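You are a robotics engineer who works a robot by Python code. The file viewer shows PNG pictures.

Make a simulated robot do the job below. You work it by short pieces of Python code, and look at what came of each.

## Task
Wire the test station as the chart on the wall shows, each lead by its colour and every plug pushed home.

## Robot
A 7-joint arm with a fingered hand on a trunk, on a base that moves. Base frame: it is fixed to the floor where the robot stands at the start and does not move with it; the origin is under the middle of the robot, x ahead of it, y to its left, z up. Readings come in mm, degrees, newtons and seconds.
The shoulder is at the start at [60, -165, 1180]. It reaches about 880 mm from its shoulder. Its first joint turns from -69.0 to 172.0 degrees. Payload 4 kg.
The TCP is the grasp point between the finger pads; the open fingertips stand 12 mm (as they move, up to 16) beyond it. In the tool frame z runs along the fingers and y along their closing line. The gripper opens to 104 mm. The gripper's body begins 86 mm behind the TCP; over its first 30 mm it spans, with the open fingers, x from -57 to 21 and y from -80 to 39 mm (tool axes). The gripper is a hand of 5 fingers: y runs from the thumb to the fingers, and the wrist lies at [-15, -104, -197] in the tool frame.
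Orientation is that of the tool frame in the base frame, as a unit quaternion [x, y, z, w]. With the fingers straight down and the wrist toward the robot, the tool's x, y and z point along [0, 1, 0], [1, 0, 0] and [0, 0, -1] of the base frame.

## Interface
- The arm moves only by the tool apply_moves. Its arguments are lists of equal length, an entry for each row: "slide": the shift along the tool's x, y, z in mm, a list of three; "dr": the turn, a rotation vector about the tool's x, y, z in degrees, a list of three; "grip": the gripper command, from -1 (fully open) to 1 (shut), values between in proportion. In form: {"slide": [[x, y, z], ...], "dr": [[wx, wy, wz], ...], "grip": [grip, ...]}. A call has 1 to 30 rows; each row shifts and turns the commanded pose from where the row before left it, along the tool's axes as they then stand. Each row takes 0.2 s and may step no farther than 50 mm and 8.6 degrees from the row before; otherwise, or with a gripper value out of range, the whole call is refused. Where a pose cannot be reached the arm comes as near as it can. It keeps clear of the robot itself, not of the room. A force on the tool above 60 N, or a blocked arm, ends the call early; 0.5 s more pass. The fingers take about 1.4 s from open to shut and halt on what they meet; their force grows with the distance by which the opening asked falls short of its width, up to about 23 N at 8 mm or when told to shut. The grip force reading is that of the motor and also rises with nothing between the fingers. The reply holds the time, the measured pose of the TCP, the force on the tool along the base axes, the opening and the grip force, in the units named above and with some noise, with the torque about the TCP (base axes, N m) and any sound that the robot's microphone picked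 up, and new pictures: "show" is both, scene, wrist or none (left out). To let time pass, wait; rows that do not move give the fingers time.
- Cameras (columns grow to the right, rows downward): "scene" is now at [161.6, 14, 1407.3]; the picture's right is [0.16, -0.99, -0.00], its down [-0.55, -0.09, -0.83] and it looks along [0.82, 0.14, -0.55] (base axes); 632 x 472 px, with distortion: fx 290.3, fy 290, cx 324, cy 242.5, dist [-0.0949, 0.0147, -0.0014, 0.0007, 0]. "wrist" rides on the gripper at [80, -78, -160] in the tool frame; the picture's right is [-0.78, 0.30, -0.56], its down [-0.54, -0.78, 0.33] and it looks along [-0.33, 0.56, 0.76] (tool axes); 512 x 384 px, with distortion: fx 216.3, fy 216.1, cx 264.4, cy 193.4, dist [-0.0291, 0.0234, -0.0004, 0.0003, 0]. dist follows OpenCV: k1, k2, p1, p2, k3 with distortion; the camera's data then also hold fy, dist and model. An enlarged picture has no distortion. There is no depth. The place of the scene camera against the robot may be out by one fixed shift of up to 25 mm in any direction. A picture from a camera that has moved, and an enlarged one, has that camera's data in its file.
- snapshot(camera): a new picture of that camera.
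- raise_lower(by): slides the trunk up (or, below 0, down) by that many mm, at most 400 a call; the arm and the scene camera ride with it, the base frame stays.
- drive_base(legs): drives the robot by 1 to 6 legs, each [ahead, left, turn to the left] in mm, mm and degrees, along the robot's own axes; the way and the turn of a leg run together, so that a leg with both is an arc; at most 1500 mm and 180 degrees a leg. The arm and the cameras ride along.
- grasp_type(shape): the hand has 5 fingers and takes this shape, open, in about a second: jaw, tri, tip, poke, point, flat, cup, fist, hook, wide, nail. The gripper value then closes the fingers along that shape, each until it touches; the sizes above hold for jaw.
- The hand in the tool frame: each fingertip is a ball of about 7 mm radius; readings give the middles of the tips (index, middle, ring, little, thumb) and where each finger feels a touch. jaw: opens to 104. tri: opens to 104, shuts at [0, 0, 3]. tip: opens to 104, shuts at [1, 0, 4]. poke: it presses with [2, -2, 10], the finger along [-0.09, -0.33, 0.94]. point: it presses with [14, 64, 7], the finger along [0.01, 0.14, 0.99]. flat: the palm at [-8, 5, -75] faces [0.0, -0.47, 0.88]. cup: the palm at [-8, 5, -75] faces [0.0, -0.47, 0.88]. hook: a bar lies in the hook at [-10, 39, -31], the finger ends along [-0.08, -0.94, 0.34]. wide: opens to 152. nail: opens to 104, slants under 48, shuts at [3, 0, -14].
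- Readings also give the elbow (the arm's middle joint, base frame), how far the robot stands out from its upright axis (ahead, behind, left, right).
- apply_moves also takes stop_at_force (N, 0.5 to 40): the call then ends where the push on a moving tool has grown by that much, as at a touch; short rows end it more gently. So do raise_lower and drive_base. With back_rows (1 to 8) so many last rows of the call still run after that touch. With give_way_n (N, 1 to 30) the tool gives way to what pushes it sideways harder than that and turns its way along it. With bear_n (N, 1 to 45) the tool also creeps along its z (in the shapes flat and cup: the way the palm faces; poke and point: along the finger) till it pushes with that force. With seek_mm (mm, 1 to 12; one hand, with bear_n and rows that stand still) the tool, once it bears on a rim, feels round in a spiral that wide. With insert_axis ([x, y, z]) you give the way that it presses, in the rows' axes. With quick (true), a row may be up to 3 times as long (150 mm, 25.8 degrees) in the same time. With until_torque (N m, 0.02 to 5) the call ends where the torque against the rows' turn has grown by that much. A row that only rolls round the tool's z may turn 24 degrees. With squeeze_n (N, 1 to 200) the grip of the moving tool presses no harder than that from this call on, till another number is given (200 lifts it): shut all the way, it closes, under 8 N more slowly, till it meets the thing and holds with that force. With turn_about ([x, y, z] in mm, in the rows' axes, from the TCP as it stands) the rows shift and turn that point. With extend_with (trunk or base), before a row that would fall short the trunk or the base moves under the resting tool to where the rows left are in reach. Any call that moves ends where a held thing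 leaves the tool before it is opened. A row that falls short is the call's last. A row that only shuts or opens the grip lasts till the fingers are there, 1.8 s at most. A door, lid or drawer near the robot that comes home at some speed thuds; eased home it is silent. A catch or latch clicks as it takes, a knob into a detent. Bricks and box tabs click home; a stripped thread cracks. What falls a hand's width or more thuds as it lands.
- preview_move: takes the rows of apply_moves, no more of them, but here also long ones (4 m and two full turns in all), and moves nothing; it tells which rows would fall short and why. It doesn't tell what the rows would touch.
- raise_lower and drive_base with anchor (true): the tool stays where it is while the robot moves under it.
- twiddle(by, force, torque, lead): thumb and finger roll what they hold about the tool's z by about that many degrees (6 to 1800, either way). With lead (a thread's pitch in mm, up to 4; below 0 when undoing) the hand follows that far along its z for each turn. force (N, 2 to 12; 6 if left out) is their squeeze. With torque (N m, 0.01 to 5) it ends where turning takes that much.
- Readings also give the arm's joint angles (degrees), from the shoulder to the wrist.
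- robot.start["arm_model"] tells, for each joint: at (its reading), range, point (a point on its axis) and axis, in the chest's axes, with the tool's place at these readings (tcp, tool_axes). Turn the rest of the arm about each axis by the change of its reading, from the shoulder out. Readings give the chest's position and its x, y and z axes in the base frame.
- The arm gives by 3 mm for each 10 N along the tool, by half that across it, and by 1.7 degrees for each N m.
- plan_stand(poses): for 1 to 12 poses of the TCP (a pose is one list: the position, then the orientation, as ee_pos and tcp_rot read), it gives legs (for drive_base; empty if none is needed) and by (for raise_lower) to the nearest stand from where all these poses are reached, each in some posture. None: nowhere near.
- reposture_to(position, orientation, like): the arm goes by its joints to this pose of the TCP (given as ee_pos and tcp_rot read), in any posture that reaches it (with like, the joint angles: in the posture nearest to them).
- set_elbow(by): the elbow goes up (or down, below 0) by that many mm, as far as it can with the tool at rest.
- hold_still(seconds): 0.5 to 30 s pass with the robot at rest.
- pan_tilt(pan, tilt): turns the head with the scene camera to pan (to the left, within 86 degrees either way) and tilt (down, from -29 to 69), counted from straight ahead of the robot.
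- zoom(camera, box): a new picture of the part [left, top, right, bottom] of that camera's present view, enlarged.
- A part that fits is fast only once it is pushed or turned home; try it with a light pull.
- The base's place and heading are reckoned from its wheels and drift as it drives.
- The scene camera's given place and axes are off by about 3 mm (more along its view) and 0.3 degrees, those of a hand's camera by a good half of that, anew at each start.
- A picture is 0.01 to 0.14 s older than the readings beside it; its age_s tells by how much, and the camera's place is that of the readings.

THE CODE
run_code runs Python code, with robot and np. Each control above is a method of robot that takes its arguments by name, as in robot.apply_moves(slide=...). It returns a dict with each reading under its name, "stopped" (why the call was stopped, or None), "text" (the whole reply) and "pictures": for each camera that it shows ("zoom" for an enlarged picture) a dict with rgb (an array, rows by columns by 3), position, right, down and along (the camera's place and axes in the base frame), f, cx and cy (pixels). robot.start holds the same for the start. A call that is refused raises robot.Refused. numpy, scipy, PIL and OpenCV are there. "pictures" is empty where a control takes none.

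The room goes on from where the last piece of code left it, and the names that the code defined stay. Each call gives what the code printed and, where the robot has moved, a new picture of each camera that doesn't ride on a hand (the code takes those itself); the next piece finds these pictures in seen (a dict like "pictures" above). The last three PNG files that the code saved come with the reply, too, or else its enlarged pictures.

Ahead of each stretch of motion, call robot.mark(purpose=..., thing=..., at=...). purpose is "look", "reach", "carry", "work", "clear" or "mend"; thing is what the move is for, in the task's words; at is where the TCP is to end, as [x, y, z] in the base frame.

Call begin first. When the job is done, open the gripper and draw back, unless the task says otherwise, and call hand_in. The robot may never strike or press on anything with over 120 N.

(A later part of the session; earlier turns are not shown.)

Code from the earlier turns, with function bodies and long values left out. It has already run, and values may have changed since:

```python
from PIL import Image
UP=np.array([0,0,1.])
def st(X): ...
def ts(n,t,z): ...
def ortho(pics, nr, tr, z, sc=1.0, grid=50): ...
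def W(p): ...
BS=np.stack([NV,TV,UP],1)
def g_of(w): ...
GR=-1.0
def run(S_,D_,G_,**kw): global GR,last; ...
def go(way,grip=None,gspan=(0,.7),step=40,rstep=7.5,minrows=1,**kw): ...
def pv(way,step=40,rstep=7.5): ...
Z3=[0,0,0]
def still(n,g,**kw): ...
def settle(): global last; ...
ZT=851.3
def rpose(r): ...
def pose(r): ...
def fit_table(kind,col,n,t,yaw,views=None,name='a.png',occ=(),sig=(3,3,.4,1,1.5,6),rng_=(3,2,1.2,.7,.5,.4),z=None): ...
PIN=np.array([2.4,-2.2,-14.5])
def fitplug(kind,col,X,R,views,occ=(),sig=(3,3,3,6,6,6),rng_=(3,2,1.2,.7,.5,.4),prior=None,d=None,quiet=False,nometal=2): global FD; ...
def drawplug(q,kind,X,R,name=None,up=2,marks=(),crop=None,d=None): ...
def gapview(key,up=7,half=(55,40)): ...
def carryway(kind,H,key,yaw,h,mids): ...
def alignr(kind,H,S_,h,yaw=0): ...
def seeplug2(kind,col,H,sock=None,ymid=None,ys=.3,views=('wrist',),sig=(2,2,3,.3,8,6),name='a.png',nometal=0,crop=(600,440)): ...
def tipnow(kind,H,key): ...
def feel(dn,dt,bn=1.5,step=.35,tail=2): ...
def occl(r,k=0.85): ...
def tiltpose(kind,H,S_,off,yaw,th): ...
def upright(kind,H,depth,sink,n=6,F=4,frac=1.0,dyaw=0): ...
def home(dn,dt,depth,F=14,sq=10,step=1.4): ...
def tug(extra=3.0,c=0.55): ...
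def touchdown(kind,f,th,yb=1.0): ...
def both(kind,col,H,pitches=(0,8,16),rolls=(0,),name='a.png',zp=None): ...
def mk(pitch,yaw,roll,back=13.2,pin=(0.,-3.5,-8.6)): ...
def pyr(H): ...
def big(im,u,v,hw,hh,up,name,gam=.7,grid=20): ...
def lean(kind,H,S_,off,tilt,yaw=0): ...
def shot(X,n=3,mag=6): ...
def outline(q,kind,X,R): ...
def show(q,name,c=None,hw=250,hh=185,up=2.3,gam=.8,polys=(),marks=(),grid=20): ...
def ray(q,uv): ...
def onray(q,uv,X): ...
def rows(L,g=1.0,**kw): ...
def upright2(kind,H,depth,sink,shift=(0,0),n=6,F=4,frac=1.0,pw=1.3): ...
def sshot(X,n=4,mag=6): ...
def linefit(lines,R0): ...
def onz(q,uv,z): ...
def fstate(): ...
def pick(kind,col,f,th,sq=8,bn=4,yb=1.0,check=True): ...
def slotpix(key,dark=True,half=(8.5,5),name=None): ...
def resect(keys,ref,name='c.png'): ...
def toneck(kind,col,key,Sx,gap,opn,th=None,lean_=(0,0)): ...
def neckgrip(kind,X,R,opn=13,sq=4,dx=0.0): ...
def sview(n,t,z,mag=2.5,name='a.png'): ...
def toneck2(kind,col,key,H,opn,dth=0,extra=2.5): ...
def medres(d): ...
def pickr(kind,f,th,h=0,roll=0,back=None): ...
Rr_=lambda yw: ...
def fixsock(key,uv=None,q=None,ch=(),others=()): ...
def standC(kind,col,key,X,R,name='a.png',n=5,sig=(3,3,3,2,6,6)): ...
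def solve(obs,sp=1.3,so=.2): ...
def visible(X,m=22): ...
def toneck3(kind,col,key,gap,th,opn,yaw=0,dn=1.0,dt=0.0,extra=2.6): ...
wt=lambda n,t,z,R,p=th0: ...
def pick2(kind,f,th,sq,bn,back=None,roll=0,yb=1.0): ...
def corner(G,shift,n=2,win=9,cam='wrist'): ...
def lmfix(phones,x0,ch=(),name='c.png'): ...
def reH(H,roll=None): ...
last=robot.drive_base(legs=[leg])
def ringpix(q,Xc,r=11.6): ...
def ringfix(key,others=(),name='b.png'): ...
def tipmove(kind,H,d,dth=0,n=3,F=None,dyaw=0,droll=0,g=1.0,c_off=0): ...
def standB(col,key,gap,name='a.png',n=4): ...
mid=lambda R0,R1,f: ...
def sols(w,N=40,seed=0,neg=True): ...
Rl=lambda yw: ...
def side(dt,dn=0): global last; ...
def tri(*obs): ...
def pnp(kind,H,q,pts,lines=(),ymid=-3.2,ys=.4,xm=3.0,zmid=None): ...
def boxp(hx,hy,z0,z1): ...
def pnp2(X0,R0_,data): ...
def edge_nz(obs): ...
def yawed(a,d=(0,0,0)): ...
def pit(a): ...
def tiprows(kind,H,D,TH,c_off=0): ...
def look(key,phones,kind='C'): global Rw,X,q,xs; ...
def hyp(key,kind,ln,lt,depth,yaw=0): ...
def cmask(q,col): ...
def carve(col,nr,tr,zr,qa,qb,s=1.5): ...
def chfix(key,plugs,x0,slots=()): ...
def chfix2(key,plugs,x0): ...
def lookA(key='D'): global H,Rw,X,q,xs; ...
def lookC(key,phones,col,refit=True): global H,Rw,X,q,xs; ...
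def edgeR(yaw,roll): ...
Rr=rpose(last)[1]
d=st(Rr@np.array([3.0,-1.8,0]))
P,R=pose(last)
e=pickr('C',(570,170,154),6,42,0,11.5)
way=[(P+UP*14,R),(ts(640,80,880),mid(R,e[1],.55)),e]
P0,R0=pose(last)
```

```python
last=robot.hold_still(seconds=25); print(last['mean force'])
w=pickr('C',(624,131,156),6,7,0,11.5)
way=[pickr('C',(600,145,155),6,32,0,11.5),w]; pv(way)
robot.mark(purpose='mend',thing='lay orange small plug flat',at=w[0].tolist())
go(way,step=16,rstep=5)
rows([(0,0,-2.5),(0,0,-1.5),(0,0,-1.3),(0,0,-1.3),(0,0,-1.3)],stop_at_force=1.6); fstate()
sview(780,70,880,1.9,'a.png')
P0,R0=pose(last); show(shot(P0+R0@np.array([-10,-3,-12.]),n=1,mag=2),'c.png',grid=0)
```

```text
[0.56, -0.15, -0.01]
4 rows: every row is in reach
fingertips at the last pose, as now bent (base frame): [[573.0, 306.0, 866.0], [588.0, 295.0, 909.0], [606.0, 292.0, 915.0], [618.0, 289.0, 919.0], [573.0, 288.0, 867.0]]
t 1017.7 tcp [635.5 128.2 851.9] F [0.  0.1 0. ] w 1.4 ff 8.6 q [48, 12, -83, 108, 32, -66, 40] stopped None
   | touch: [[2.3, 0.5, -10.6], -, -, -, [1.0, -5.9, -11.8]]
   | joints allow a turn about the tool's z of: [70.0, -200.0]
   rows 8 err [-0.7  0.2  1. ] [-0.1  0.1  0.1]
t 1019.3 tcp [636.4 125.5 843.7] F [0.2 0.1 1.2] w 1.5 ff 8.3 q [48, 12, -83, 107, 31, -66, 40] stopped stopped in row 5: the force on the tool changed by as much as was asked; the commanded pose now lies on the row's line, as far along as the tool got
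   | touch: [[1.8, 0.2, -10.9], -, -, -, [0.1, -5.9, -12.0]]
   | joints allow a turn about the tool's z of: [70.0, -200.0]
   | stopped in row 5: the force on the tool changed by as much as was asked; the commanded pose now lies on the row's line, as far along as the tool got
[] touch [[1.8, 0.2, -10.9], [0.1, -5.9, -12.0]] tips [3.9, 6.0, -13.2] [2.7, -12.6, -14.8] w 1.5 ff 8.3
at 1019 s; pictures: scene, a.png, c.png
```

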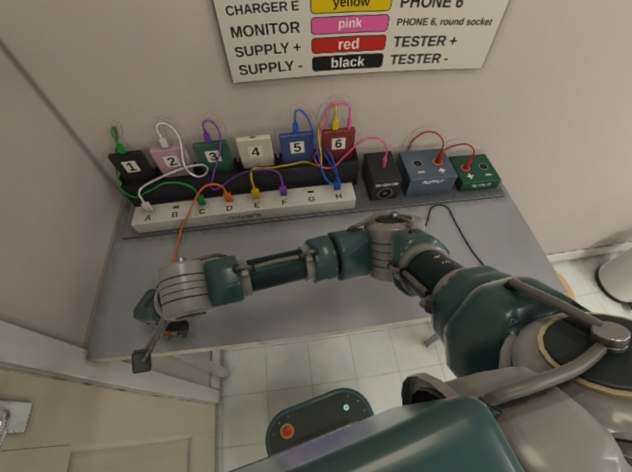

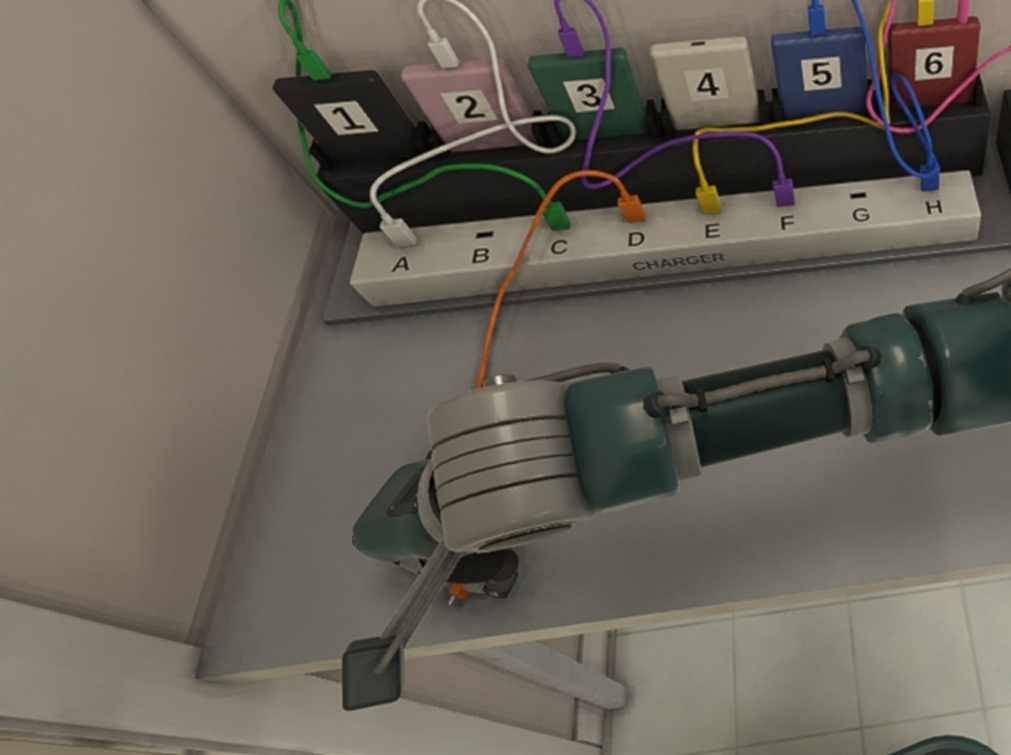

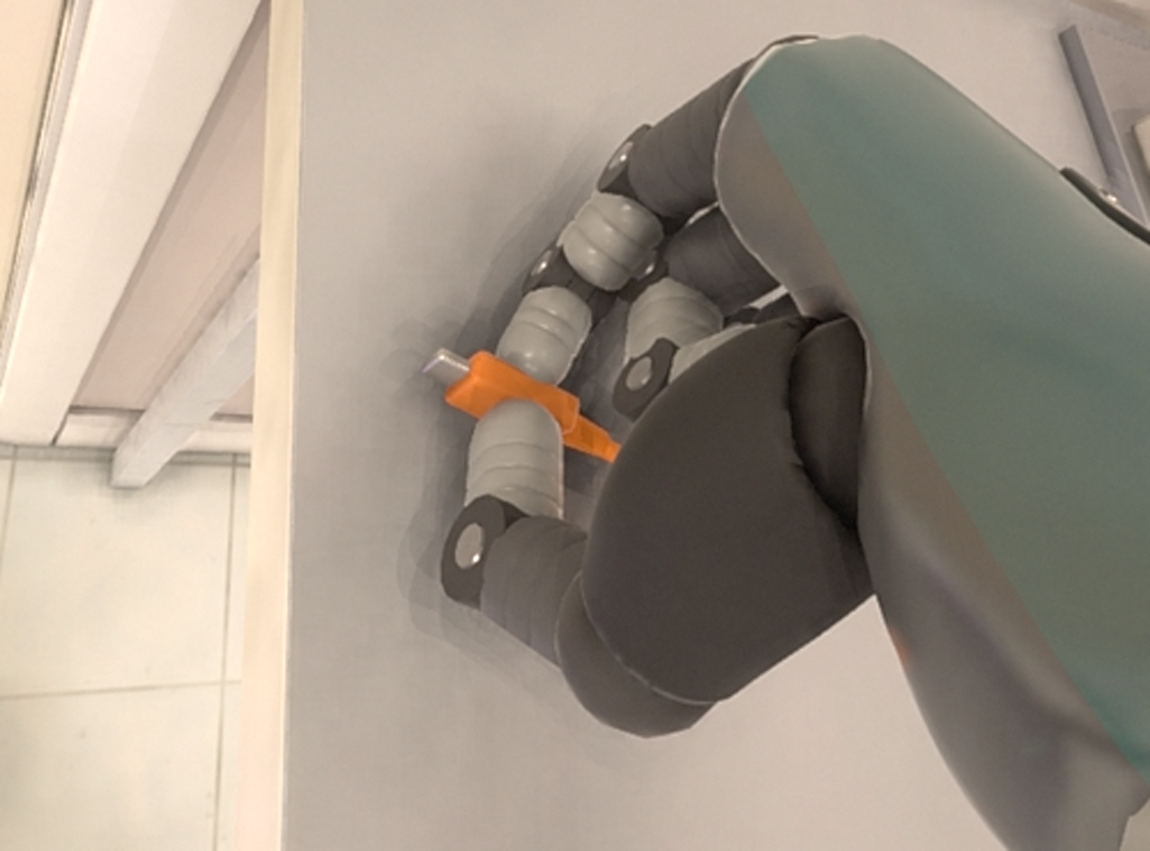

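```python
Rr=rpose(last)[1]
run([Z3,Rr.T@(UP*3),Rr.T@(UP*3.5)],[Z3]*3,[g_of(26)]*3); settle()
P0,R0=pose(last); c0=P0+R0@np.array([4,-3,-8.]); show(shot(c0,n=2,mag=3),'b.png',grid=0)
q=shot(c0,n=3)
X,R=fitplug('C','orange',ts(624,129,ZT+6.2),edgeR(156,90),[q],occl(last),sig=(4,4,4,8,3,10),rng_=(5,3,2,1.2,.7,.5,.4),prior=lambda X,R:np.array([(X[2]-ZT-6.3)/.1]))
drawplug(q,'C',X,R,'a.png',up=2,crop=(900,700)); print(st(X),'centre in tool',R0.T@(X-R[:,0]*11.5-P0),'axis',R0.T@R[:,0]*57.3); fstate()
```

```text
t 1021.3 tcp [636.9 127.5 852.4] F [0.5 0.1 0.5] w 25.6 ff 0.0 q [48, 12, -82, 108, 32, -66, 40] stopped None
   | joints allow a turn about the tool's z of: [70.0, -200.0]
fit d [ 1.6 -0.1  1.5  0.9  1.4  0.6] n 99 med 0.51 px
[621.9 128.3 857.6] centre in tool [ 2.9 -5.6 -5. ] axis [56.9  1.5  6.6]
['mean force: [0.29, -0.05, -0.21]'] touch [] tips [2.8, 19.4, -13.1] [2.5, -20.8, -14.7] w 25.6 ff 0.1
at 1022 s; pictures: scene, b.png, a.png
```

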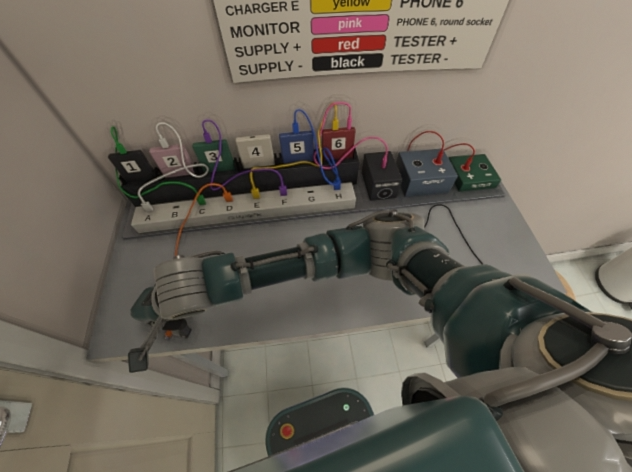

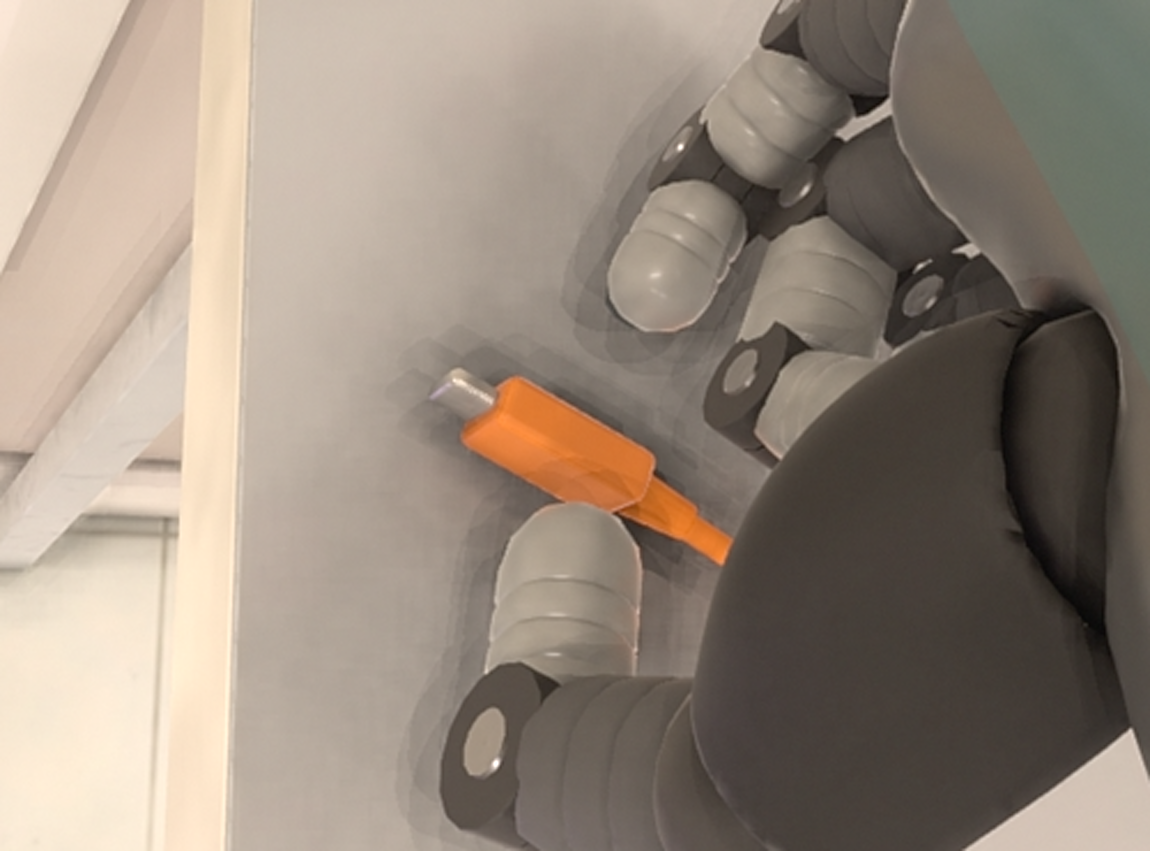

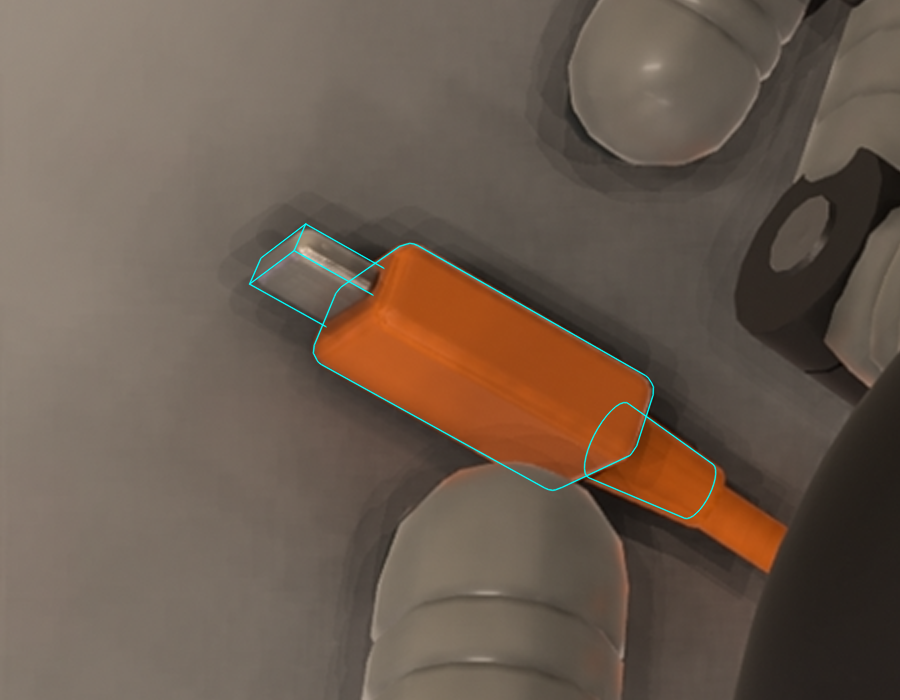

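```python
Rr=rpose(last)[1]; ey=st(Rr[:,1]); ey[2]=0; ey/=np.linalg.norm(ey)
robot.mark(purpose='mend',thing='tip orange small plug flat',at=(pose(last)[0]+BS@ey*16.5).tolist())
rows([ey*5+[0,0,-1.3],ey*4,ey*4,ey*3.5],g=GR,stop_at_force=3); settle(); fstate()
P0,R0=pose(last); c0=P0+R0@np.array([4,-8,-5.]); show(shot(c0,n=2,mag=3),'b.png',grid=0)
fC=fit_table('C','orange',622+ey[0]*9.4,128.3+ey[1]*9.4,156,views=['wrist'],occ=occl(last),name='a.png',rng_=(5,3,2,1.2,.7,.5,.4),sig=(4,4,.4,3,1.5,12))
```

```text
t 1023.0 tcp [642.6 143.9 850.1] F [ 0. -1.  0.] w 25.6 ff 0.0 q [49, 10, -82, 104, 33, -66, 39] stopped None
   | joints allow a turn about the tool's z of: [130.0, -150.0]
['mean force: [-0.13, 0.15, 0.11]'] touch [] tips [2.8, 19.4, -13.1] [2.5, -20.8, -14.7] w 25.6 ff 0.1
fit d [ -0.1  -4.1   0.1   9.8   2.3 -16.6] n 83 med 0.78 px
orange C [627.6 140.5 854.7] yaw 139.7 pitch -3.7 roll 9.3
at 1024 s; pictures: scene, b.png, a.png
```

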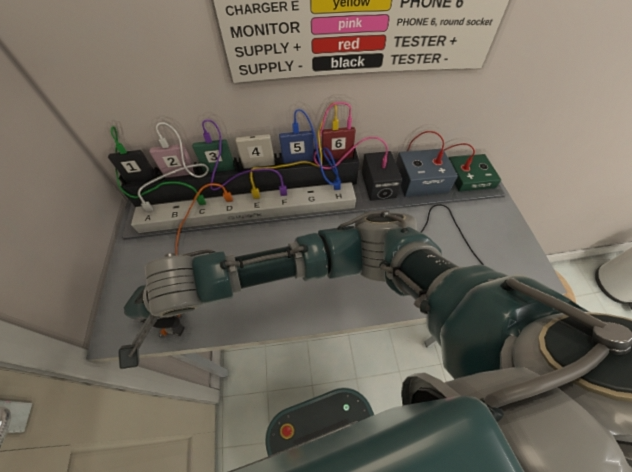

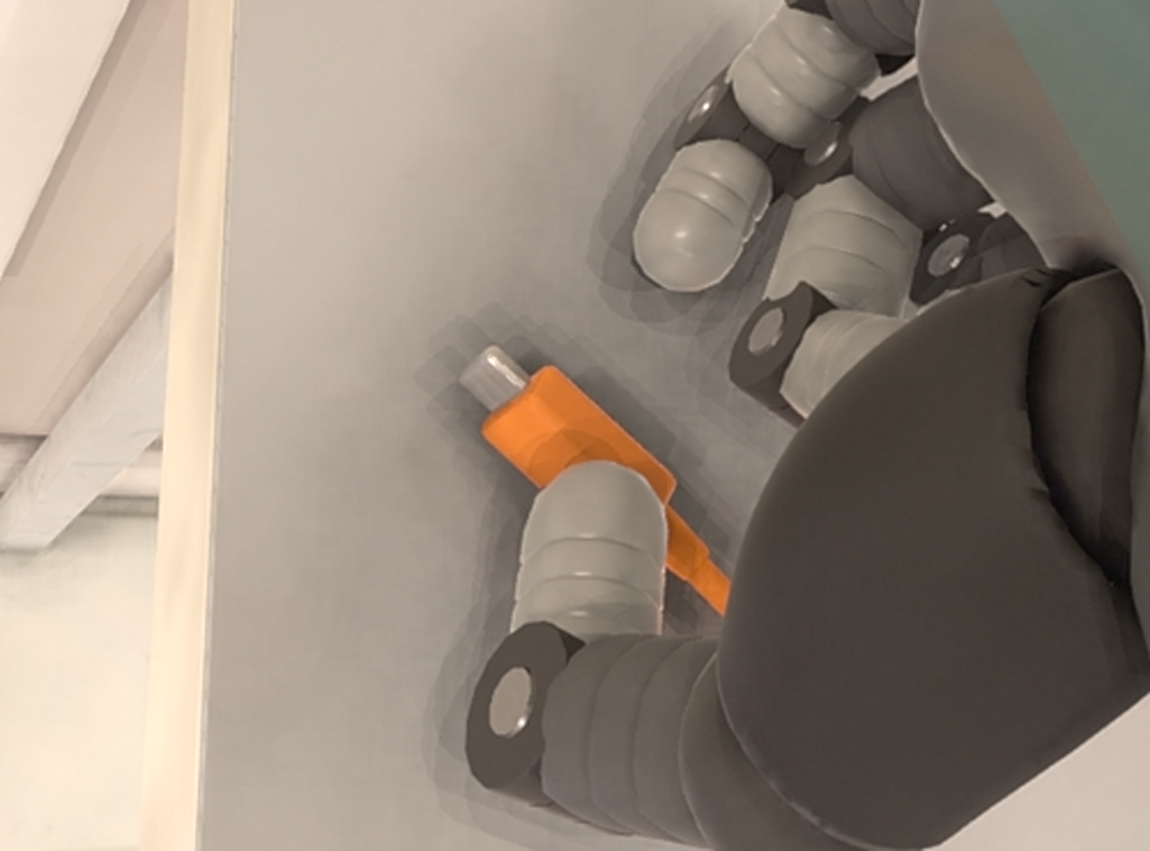

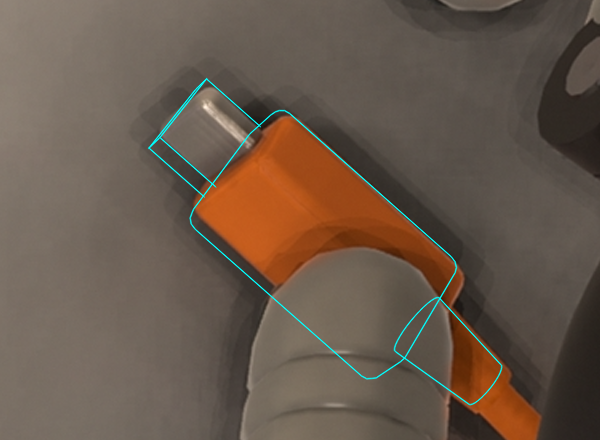

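```python
q=shot(c0,n=3)
X,R=fitplug('C','orange',ts(628,139,ZT+6.2),edgeR(137,90),[q],occl(last),sig=(4,4,4,12,3,10),rng_=(5,3,2,1.2,.7,.5,.4),prior=lambda X,R:np.array([(X[2]-ZT-6.4)/.1]))
drawplug(q,'C',X,R,'a.png',up=2,crop=(900,700)); A=BS.T@R
print(st(X),'yaw',np.degrees(np.arctan2(A[1,0],A[0,0])),'width axis',A[:,1],'centre in tool',R0.T@(X-R[:,0]*11-P0),'axis',R0.T@R[:,0]*57.3)
```

```text
fit d [ 1.8 -0.2  0.3  8.2 -2.2  3.5] n 98 med 0.78 px
[626.5 140.  857.7] yaw 139.4106250479716 width axis [-0.  -0.1 -1. ] centre in tool [  3.5 -13.   -8. ] axis [54.1 16.4  9.2]
at 1024 s; pictures: a.png
```

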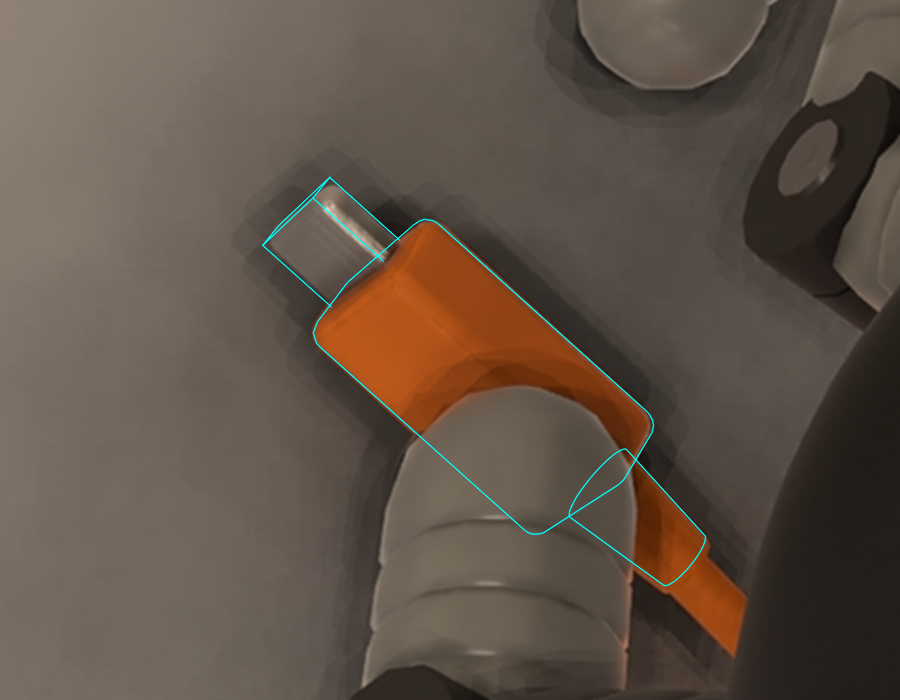

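```python
yw=np.radians(139.4); lat=np.array([np.sin(yw),-np.cos(yw),0]); ax=np.array([np.cos(yw),np.sin(yw),0])
th=st(P0+R0@np.array([2.4,-22.6,-14.7])); tg=st(X)-ax*11+lat*2.0; tg[2]=ZT+12.6+7+1.5; d=tg-th; print(th,tg,d)
robot.mark(purpose='mend',thing='roll orange small plug flat',at=(P0+BS@(d+lat*11)).tolist())
rows([-lat*.8+[0,0,d[2]*.75],d*[.5,.5,.25]+lat*.8,d*[.5,.5,0]],g=GR)
rows([(0,0,-1.0)]*5,g=GR,stop_at_force=1.5); fstate()
P0,R0=pose(last); c0=P0+R0@np.array([4,-18,-5.]); show(shot(c0,n=1,mag=3),'a.png',grid=0)
if last['stopped']:
    rows([lat*2.8+[0,0,-.6],lat*2.8+[0,0,-.6],lat*2.8+[0,0,-.8],lat*2.8+[0,0,-1.0]],g=GR,stop_at_force=5); settle(); fstate()
    P0,R0=pose(last); c0=P0+R0@np.array([4,-18,-5.]); show(shot(c0,n=1,mag=3),'b.png',grid=0)
```

```text
[632.6 123.3 864.9] [636.1 134.4 872.4] [ 3.6 11.   7.5]
t 1024.8 tcp [646.9 154.1 858.5] F [-0.5 -0.3  0.3] w 25.6 ff 0.0 q [50, 8, -82, 103, 34, -66, 39] stopped None
   | joints allow a turn about the tool's z of: [110.0, -140.0]
t 1026.3 tcp [646.4 153.6 855.2] F [ 0.3 -0.6  1. ] w 25.6 ff 0.1 q [49, 8, -82, 102, 34, -66, 39] stopped stopped in row 5: the force on the tool changed by as much as was asked; the commanded pose now lies on the row's line, as far along as the tool got
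   | touch: [-, -, -, -, [-4.3, -23.0, -7.4]]
   | joints allow a turn about the tool's z of: [80.0, -140.0]
   | stopped in row 5: the force on the tool changed by as much as was asked; the commanded pose now lies on the row's line, as far along as the tool got
[] touch [[-4.3, -23.0, -7.4]] tips [2.8, 19.4, -13.1] [2.5, -20.8, -14.7] w 25.6 ff 0.1
t 1027.6 tcp [652.3 163.  852.3] F [0.9 0.3 2.8] w 25.6 ff 0.1 q [50, 7, -81, 100, 34, -65, 38] stopped None
   | touch: [-, -, -, -, [2.2, -32.4, -9.1]]
   | joints allow a turn about the tool's z of: [80.0, -130.0]
['mean force: [-0.14, 0.39, 2.52]'] touch [[1.0, -32.9, -9.2]] tips [2.8, 19.4, -13.1] [1.7, -21.0, -15.2] w 25.8 ff 0.1
at 1028 s; pictures: scene, a.png, b.png
```

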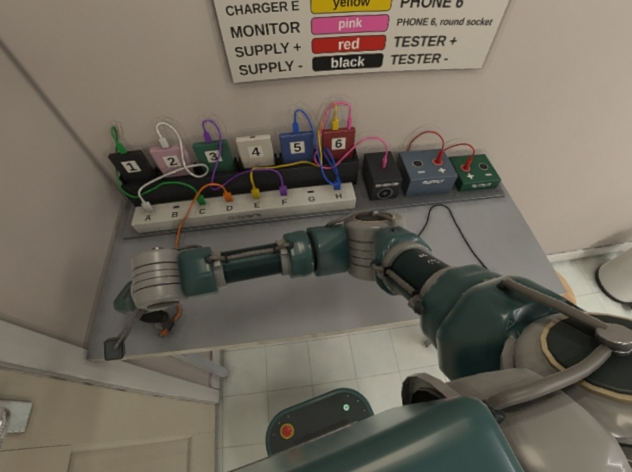

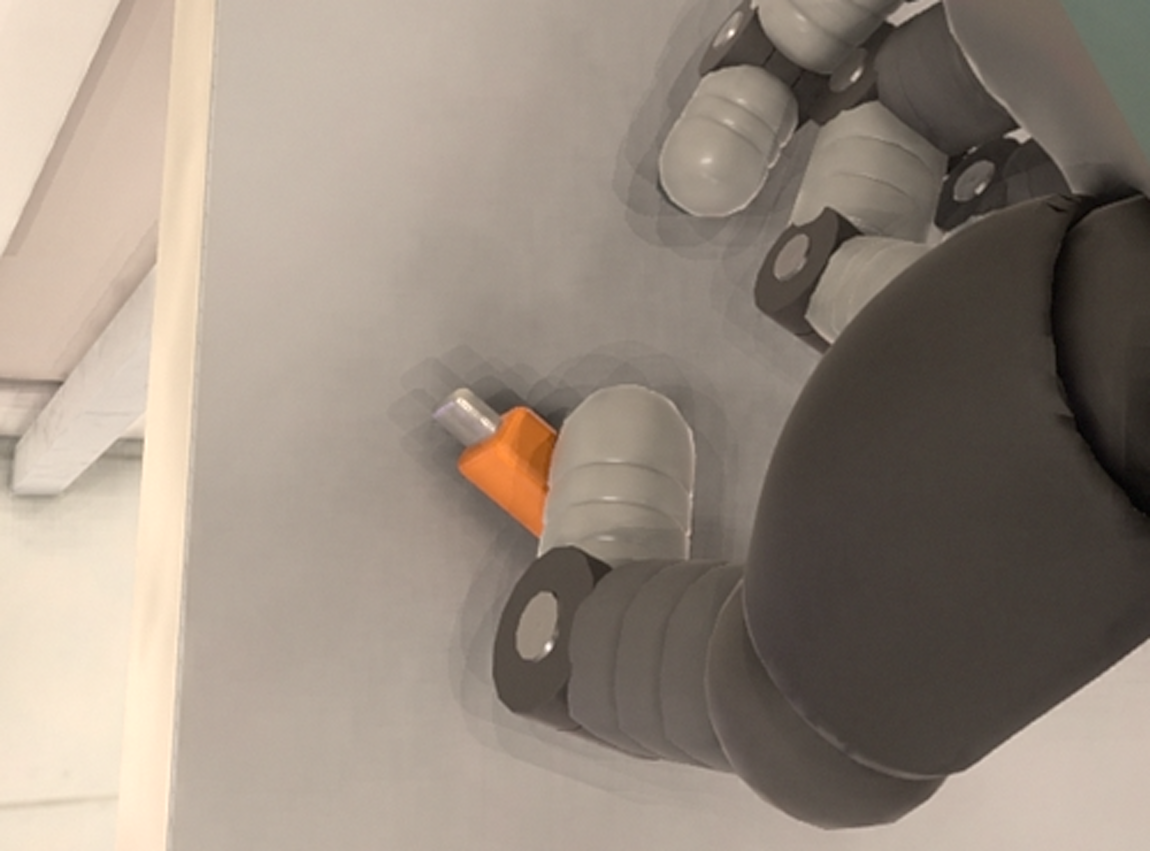

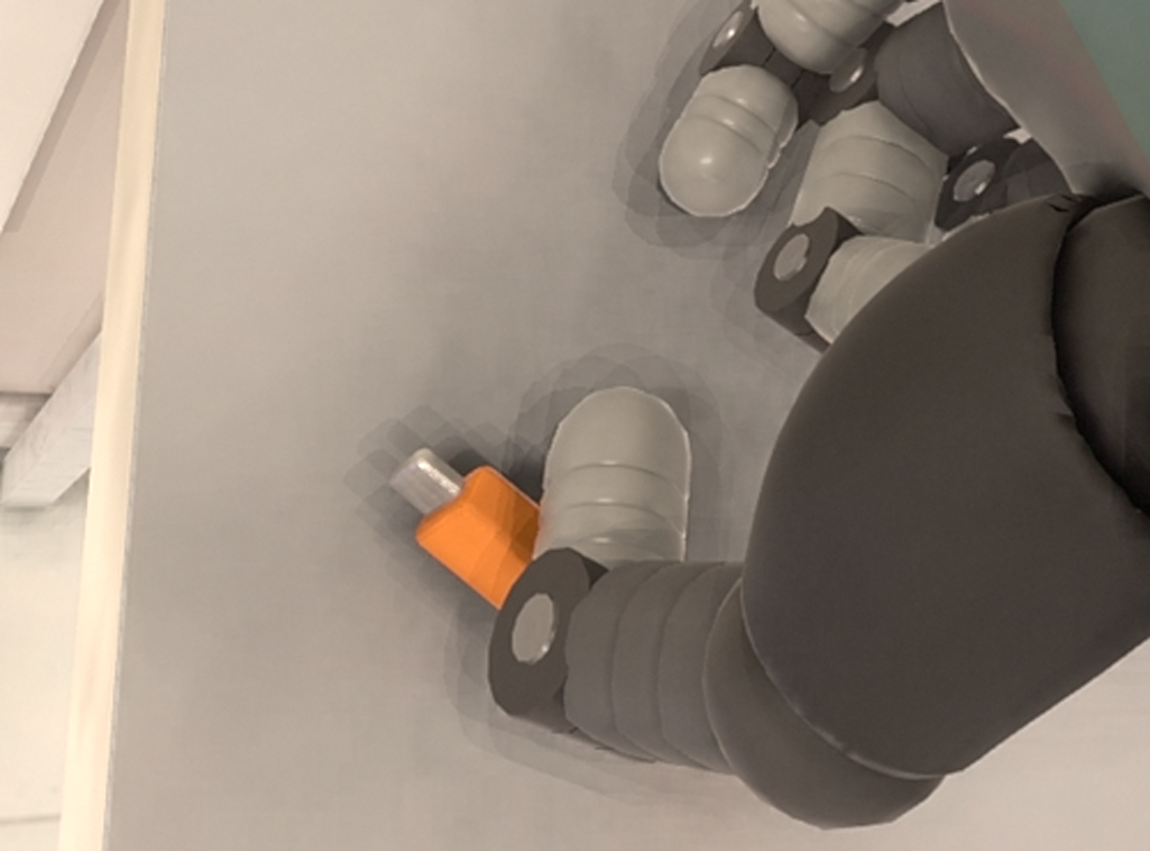

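```python
P,R=pose(last); w=pickr('C',(626.5,140,139.4),6,11,0,11.5)
way=[(P+UP*7,R),(P+UP*7-BS@lat*12,mid(R,w[1],.4)),w]
robot.mark(purpose='mend',thing='pinch orange small plug to lay it flat',at=w[0].tolist())
go(way,grip=g_of(18),gspan=(.4,1),step=12,rstep=6); settle()
P0,R0=pose(last); q=shot(P0+R0@np.array([4,-3,0.]),n=3)
X,R=fitplug('C','orange',ts(626.5,140,ZT+6.2),edgeR(139,90),[q],occl(last),sig=(4,4,4,8,3,10),rng_=(5,3,2,1.2,.7,.5,.4),prior=lambda X,R:np.array([(X[2]-ZT-6.3)/.1]))
drawplug(q,'C',X,R,'a.png',up=2,crop=(900,700)); pp=X-R[:,0]*11.5+UP*12; dd=R0.T@(pp-P0)-PIN; print(st(X),'pinch pt - PIN',dd,'axis',R0.T@R[:,0]*57.3)
```

```text
t 1029.6 tcp [638.9 133.5 855.2] F [-0.2  0.1  0.4] w 20.6 ff 2.5 q [44, 8, -81, 109, 19, -77, 56] stopped None
   | joints allow a turn about the tool's z of: [60.0, -220.0]
   rows 5 err [ 1.5 -0.1  0.3] [ 0.1 -0.2 -0.1]
fit d [-0.8 -0.1  2.8  2.4 -5.1 -2.8] n 87 med 0.39 px
[625.3 137.4 857.6] pinch pt - PIN [ 0.4 -2.4  1.1] axis [57.  -4.6  2.9]
at 1030 s; pictures: scene, a.png
```

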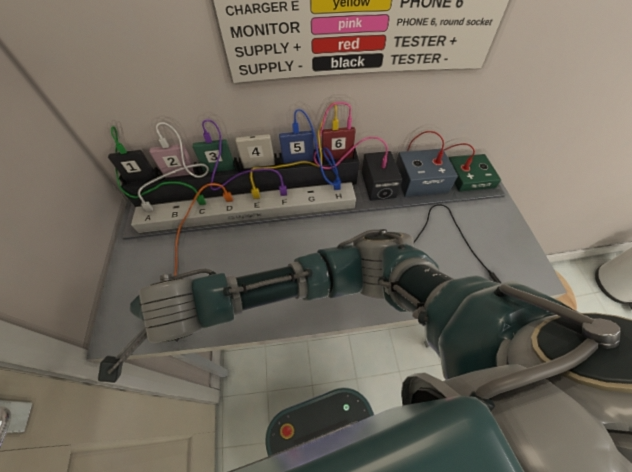

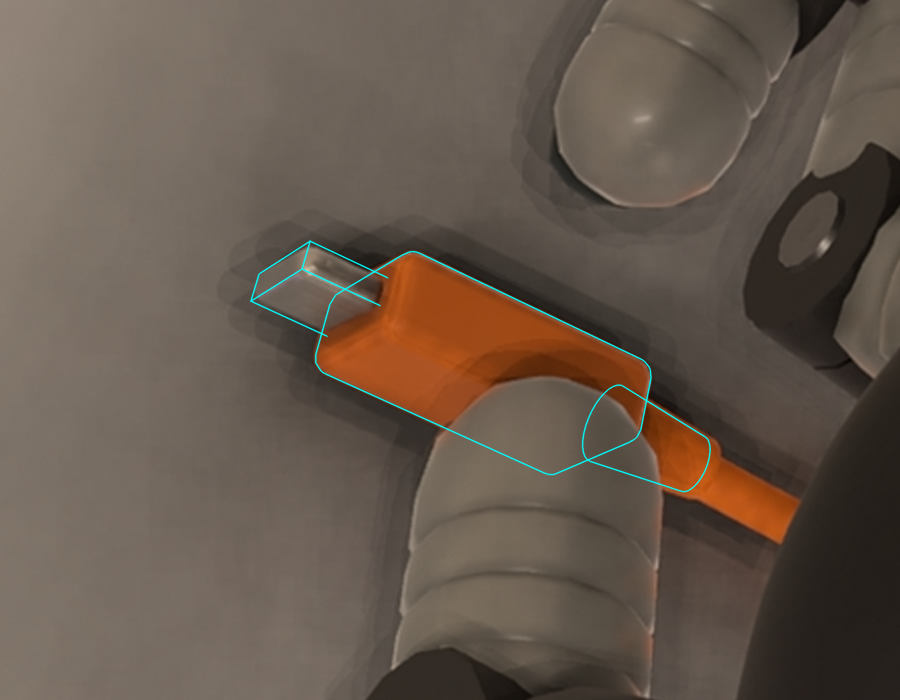

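```python
Rr=rpose(last)[1]; d=st(Rr@np.array([0,-1.3,0])); d[2]=0
rows([d+[0,0,-4.5],(0,0,-2.5),(0,0,-1.8)],g=GR,stop_at_force=2.2)
still(2,1.0,squeeze_n=6); fstate()
P,R=pose(last); w=pickr('C',(634,126,154),6,23,40,11.5)
way=[(P+UP*12,mid(R,w[1],.25)),w]; pv(way)
robot.mark(purpose='mend',thing='lay orange small plug flat',at=w[0].tolist())
go(way,step=12,rstep=7); settle(); fstate()
P0,R0=pose(last); show(shot(P0+R0@np.array([0,10,-12.]),n=1,mag=2.2),'a.png',grid=0)
sview(650,140,870,3.5,'b.png')
```

```text
t 1031.2 tcp [638.2 132.2 845.8] F [ 0.3 -0.2  0.5] w 17.8 ff 0.0 q [43, 9, -82, 108, 18, -76, 56] stopped None
   | joints allow a turn about the tool's z of: [60.0, -220.0]
t 1032.9 tcp [638.  132.6 846.1] F [-0.4 -0.9  0.5] w 4.5 ff 5.6 q [43, 9, -82, 108, 18, -76, 56] stopped None
   | mean force: [0.11, -0.02, -0.07]
   | touch: [[2.2, 1.5, -12.7], -, -, -, [1.8, -5.1, -12.7]]
   | joints allow a turn about the tool's z of: [60.0, -220.0]
['mean force: [0.11, -0.02, -0.07]'] touch [[2.2, 1.5, -12.7], [1.8, -5.1, -12.7]] tips [3.8, 8.0, -13.7] [2.7, -10.6, -16.1] w 4.5 ff 5.6
7 rows: every row is in reach
fingertips at the last pose, as now bent (base frame): [[584.0, 302.0, 876.0], [603.0, 317.0, 912.0], [621.0, 316.0, 918.0], [633.0, 317.0, 922.0], [585.0, 289.0, 889.0]]
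t 1035.5 tcp [643.  112.5 870.2] F [ 0.4 -1.4  0.8] w 4.4 ff 6.2 q [62, -6, -83, 78, 68, -93, 30] stopped None
   | touch: [[3.3, 2.0, -12.6], -, -, -, [1.7, -5.0, -13.7]]
   | joints allow a turn about the tool's z of: [60.0, -80.0]
   rows 7 err [ 1.  -1.1  1.3] [-0. -0.  0.]
['mean force: [0.22, -0.4, 0.13]'] touch [[2.8, 1.9, -13.5], [2.0, -5.3, -14.2]] tips [3.8, 8.0, -13.7] [2.7, -10.6, -16.1] w 4.4 ff 5.9
at 1036 s; pictures: scene, a.png, b.png
```

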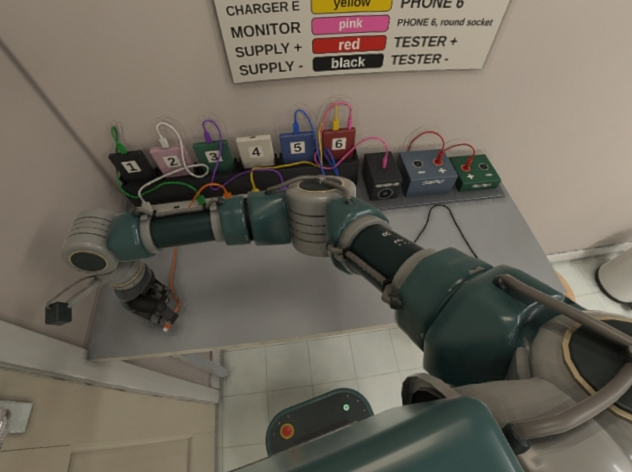

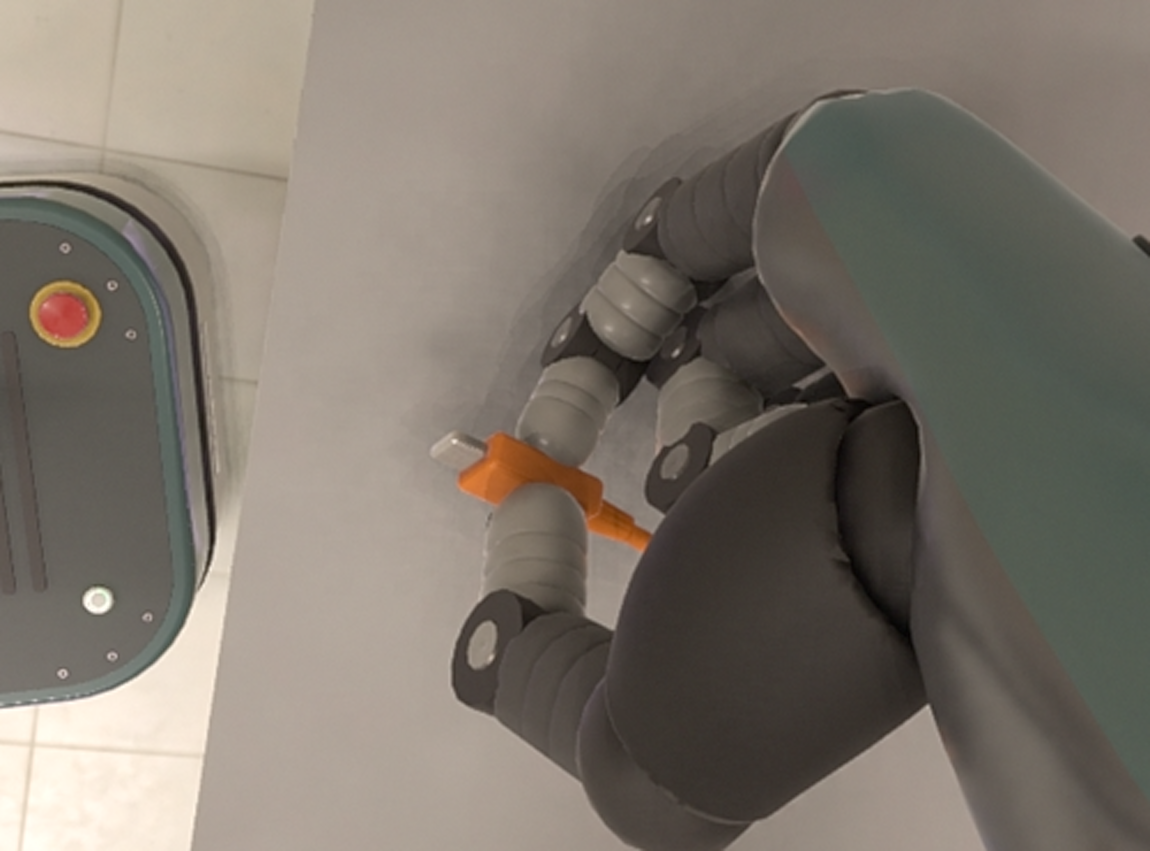

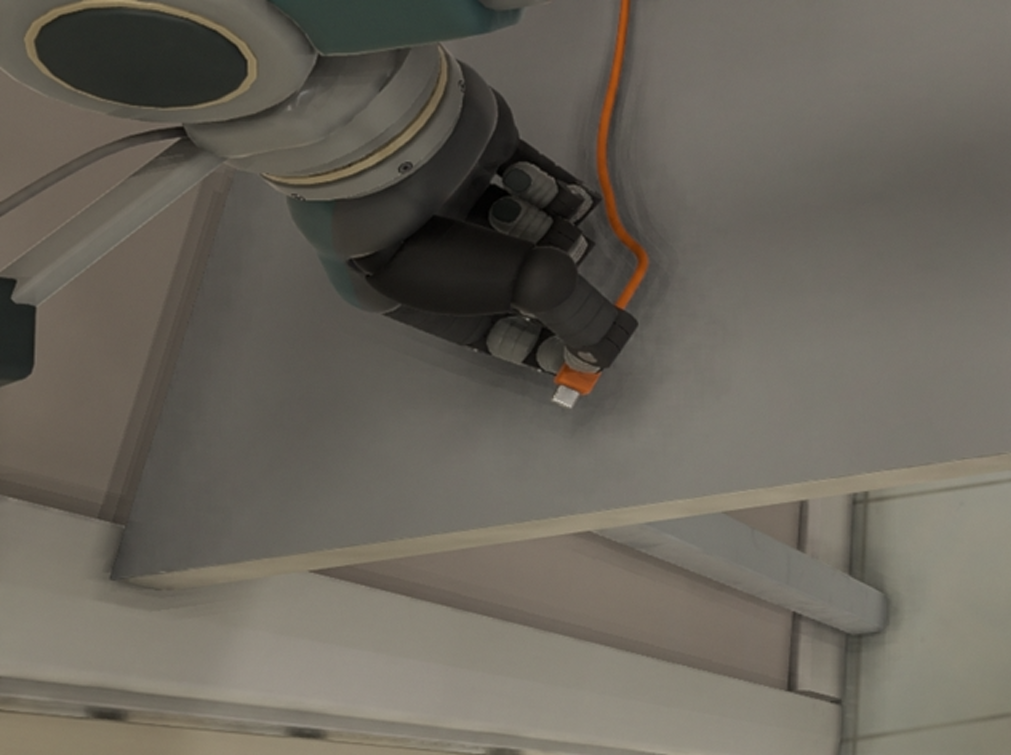

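```python
rows([(0,0,-1.6)]*5,stop_at_force=1.5); fstate()
Rr=rpose(last)[1]
run([Rr.T@(UP*2.5),Rr.T@(UP*1.5)],[Z3]*2,[g_of(9),g_of(15)]); settle(); fstate()
P0,R0=pose(last); show(shot(P0+R0@np.array([0,0,0.]),n=1,mag=2.5),'a.png',grid=0)
sview(650,130,860,3.5,'b.png')
```

```text
t 1037.5 tcp [641.9 114.  861.1] F [-1.1 -1.1  0.1] w 4.4 ff 6.2 q [65, -6, -87, 78, 71, -89, 31] stopped None
   | touch: [[3.4, 2.0, -12.9], -, -, -, [2.0, -5.3, -14.3]]
   | joints allow a turn about the tool's z of: [60.0, -80.0]
[] touch [[3.4, 2.0, -12.9], [2.0, -5.3, -14.3]] tips [3.8, 8.0, -13.7] [2.7, -10.6, -16.1] w 4.4 ff 6.2
t 1038.3 tcp [642.9 112.6 864.2] F [ 1.  -0.3  0.6] w 10.3 ff 0.0 q [65, -6, -87, 78, 71, -89, 31] stopped None
   | joints allow a turn about the tool's z of: [60.0, -80.0]
['mean force: [0.13, 0.05, 0.02]'] touch [] tips [3.1, 14.3, -13.7] [1.9, -15.8, -15.6] w 15.5 ff 0.0
at 1039 s; pictures: scene, a.png, b.png
```

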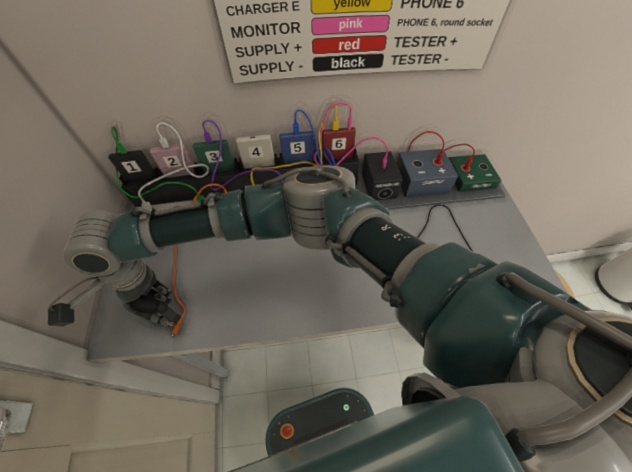

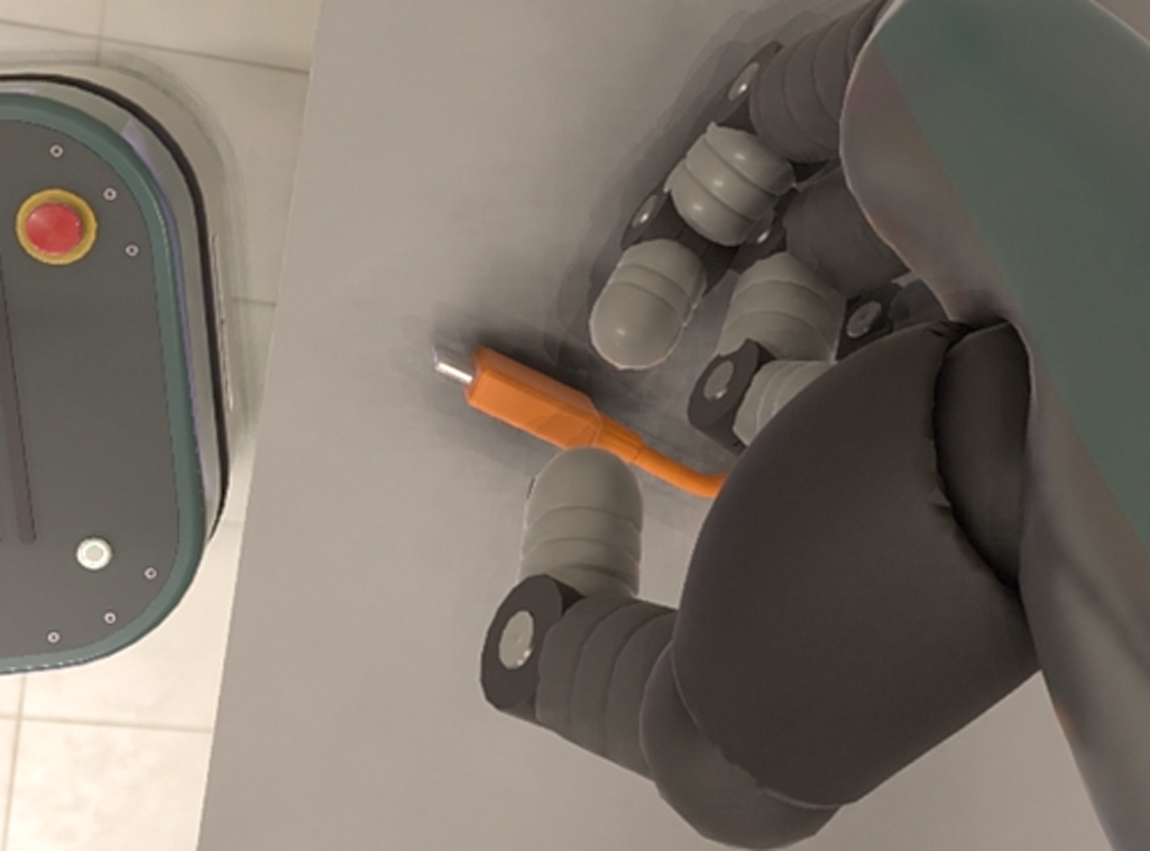

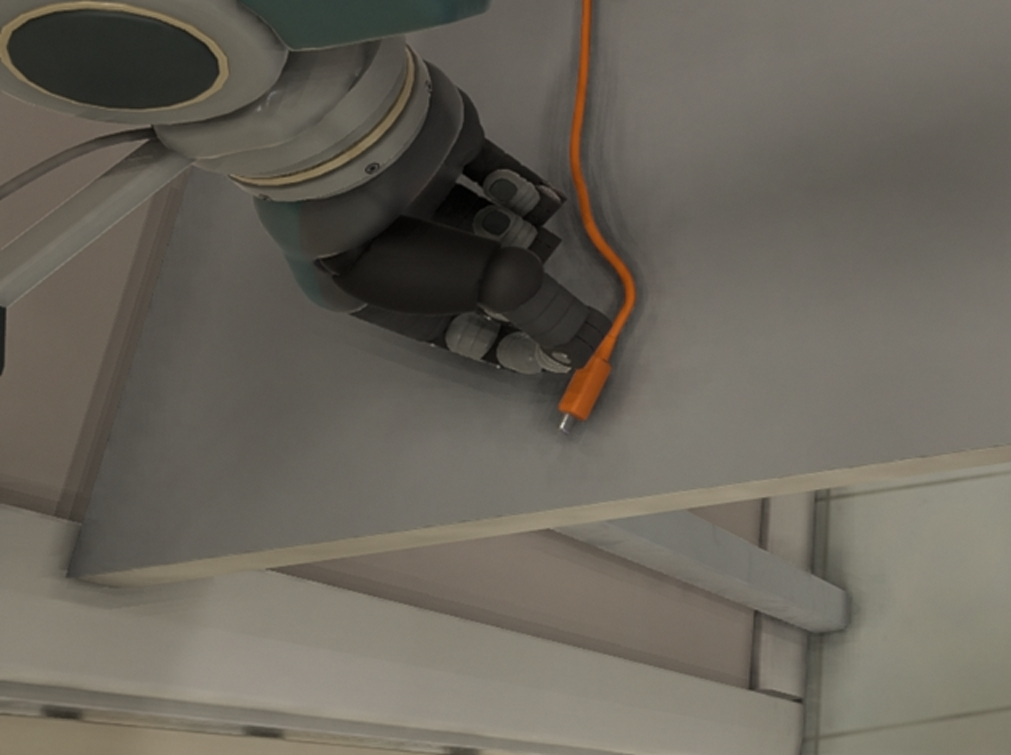

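```python
qs=sshot(ts(675,112,ZT+4),n=6)
im=ortho([qs],(610,770),(60,170),ZT+3.5,7,10); Image.fromarray(im).save('a.png')
qs2=sshot(ts(890,35,925),n=4); show(qs2,'b.png',hw=200,hh=170,up=2.8,grid=0)
```

```text
at 1039 s; pictures: a.png, b.png
```

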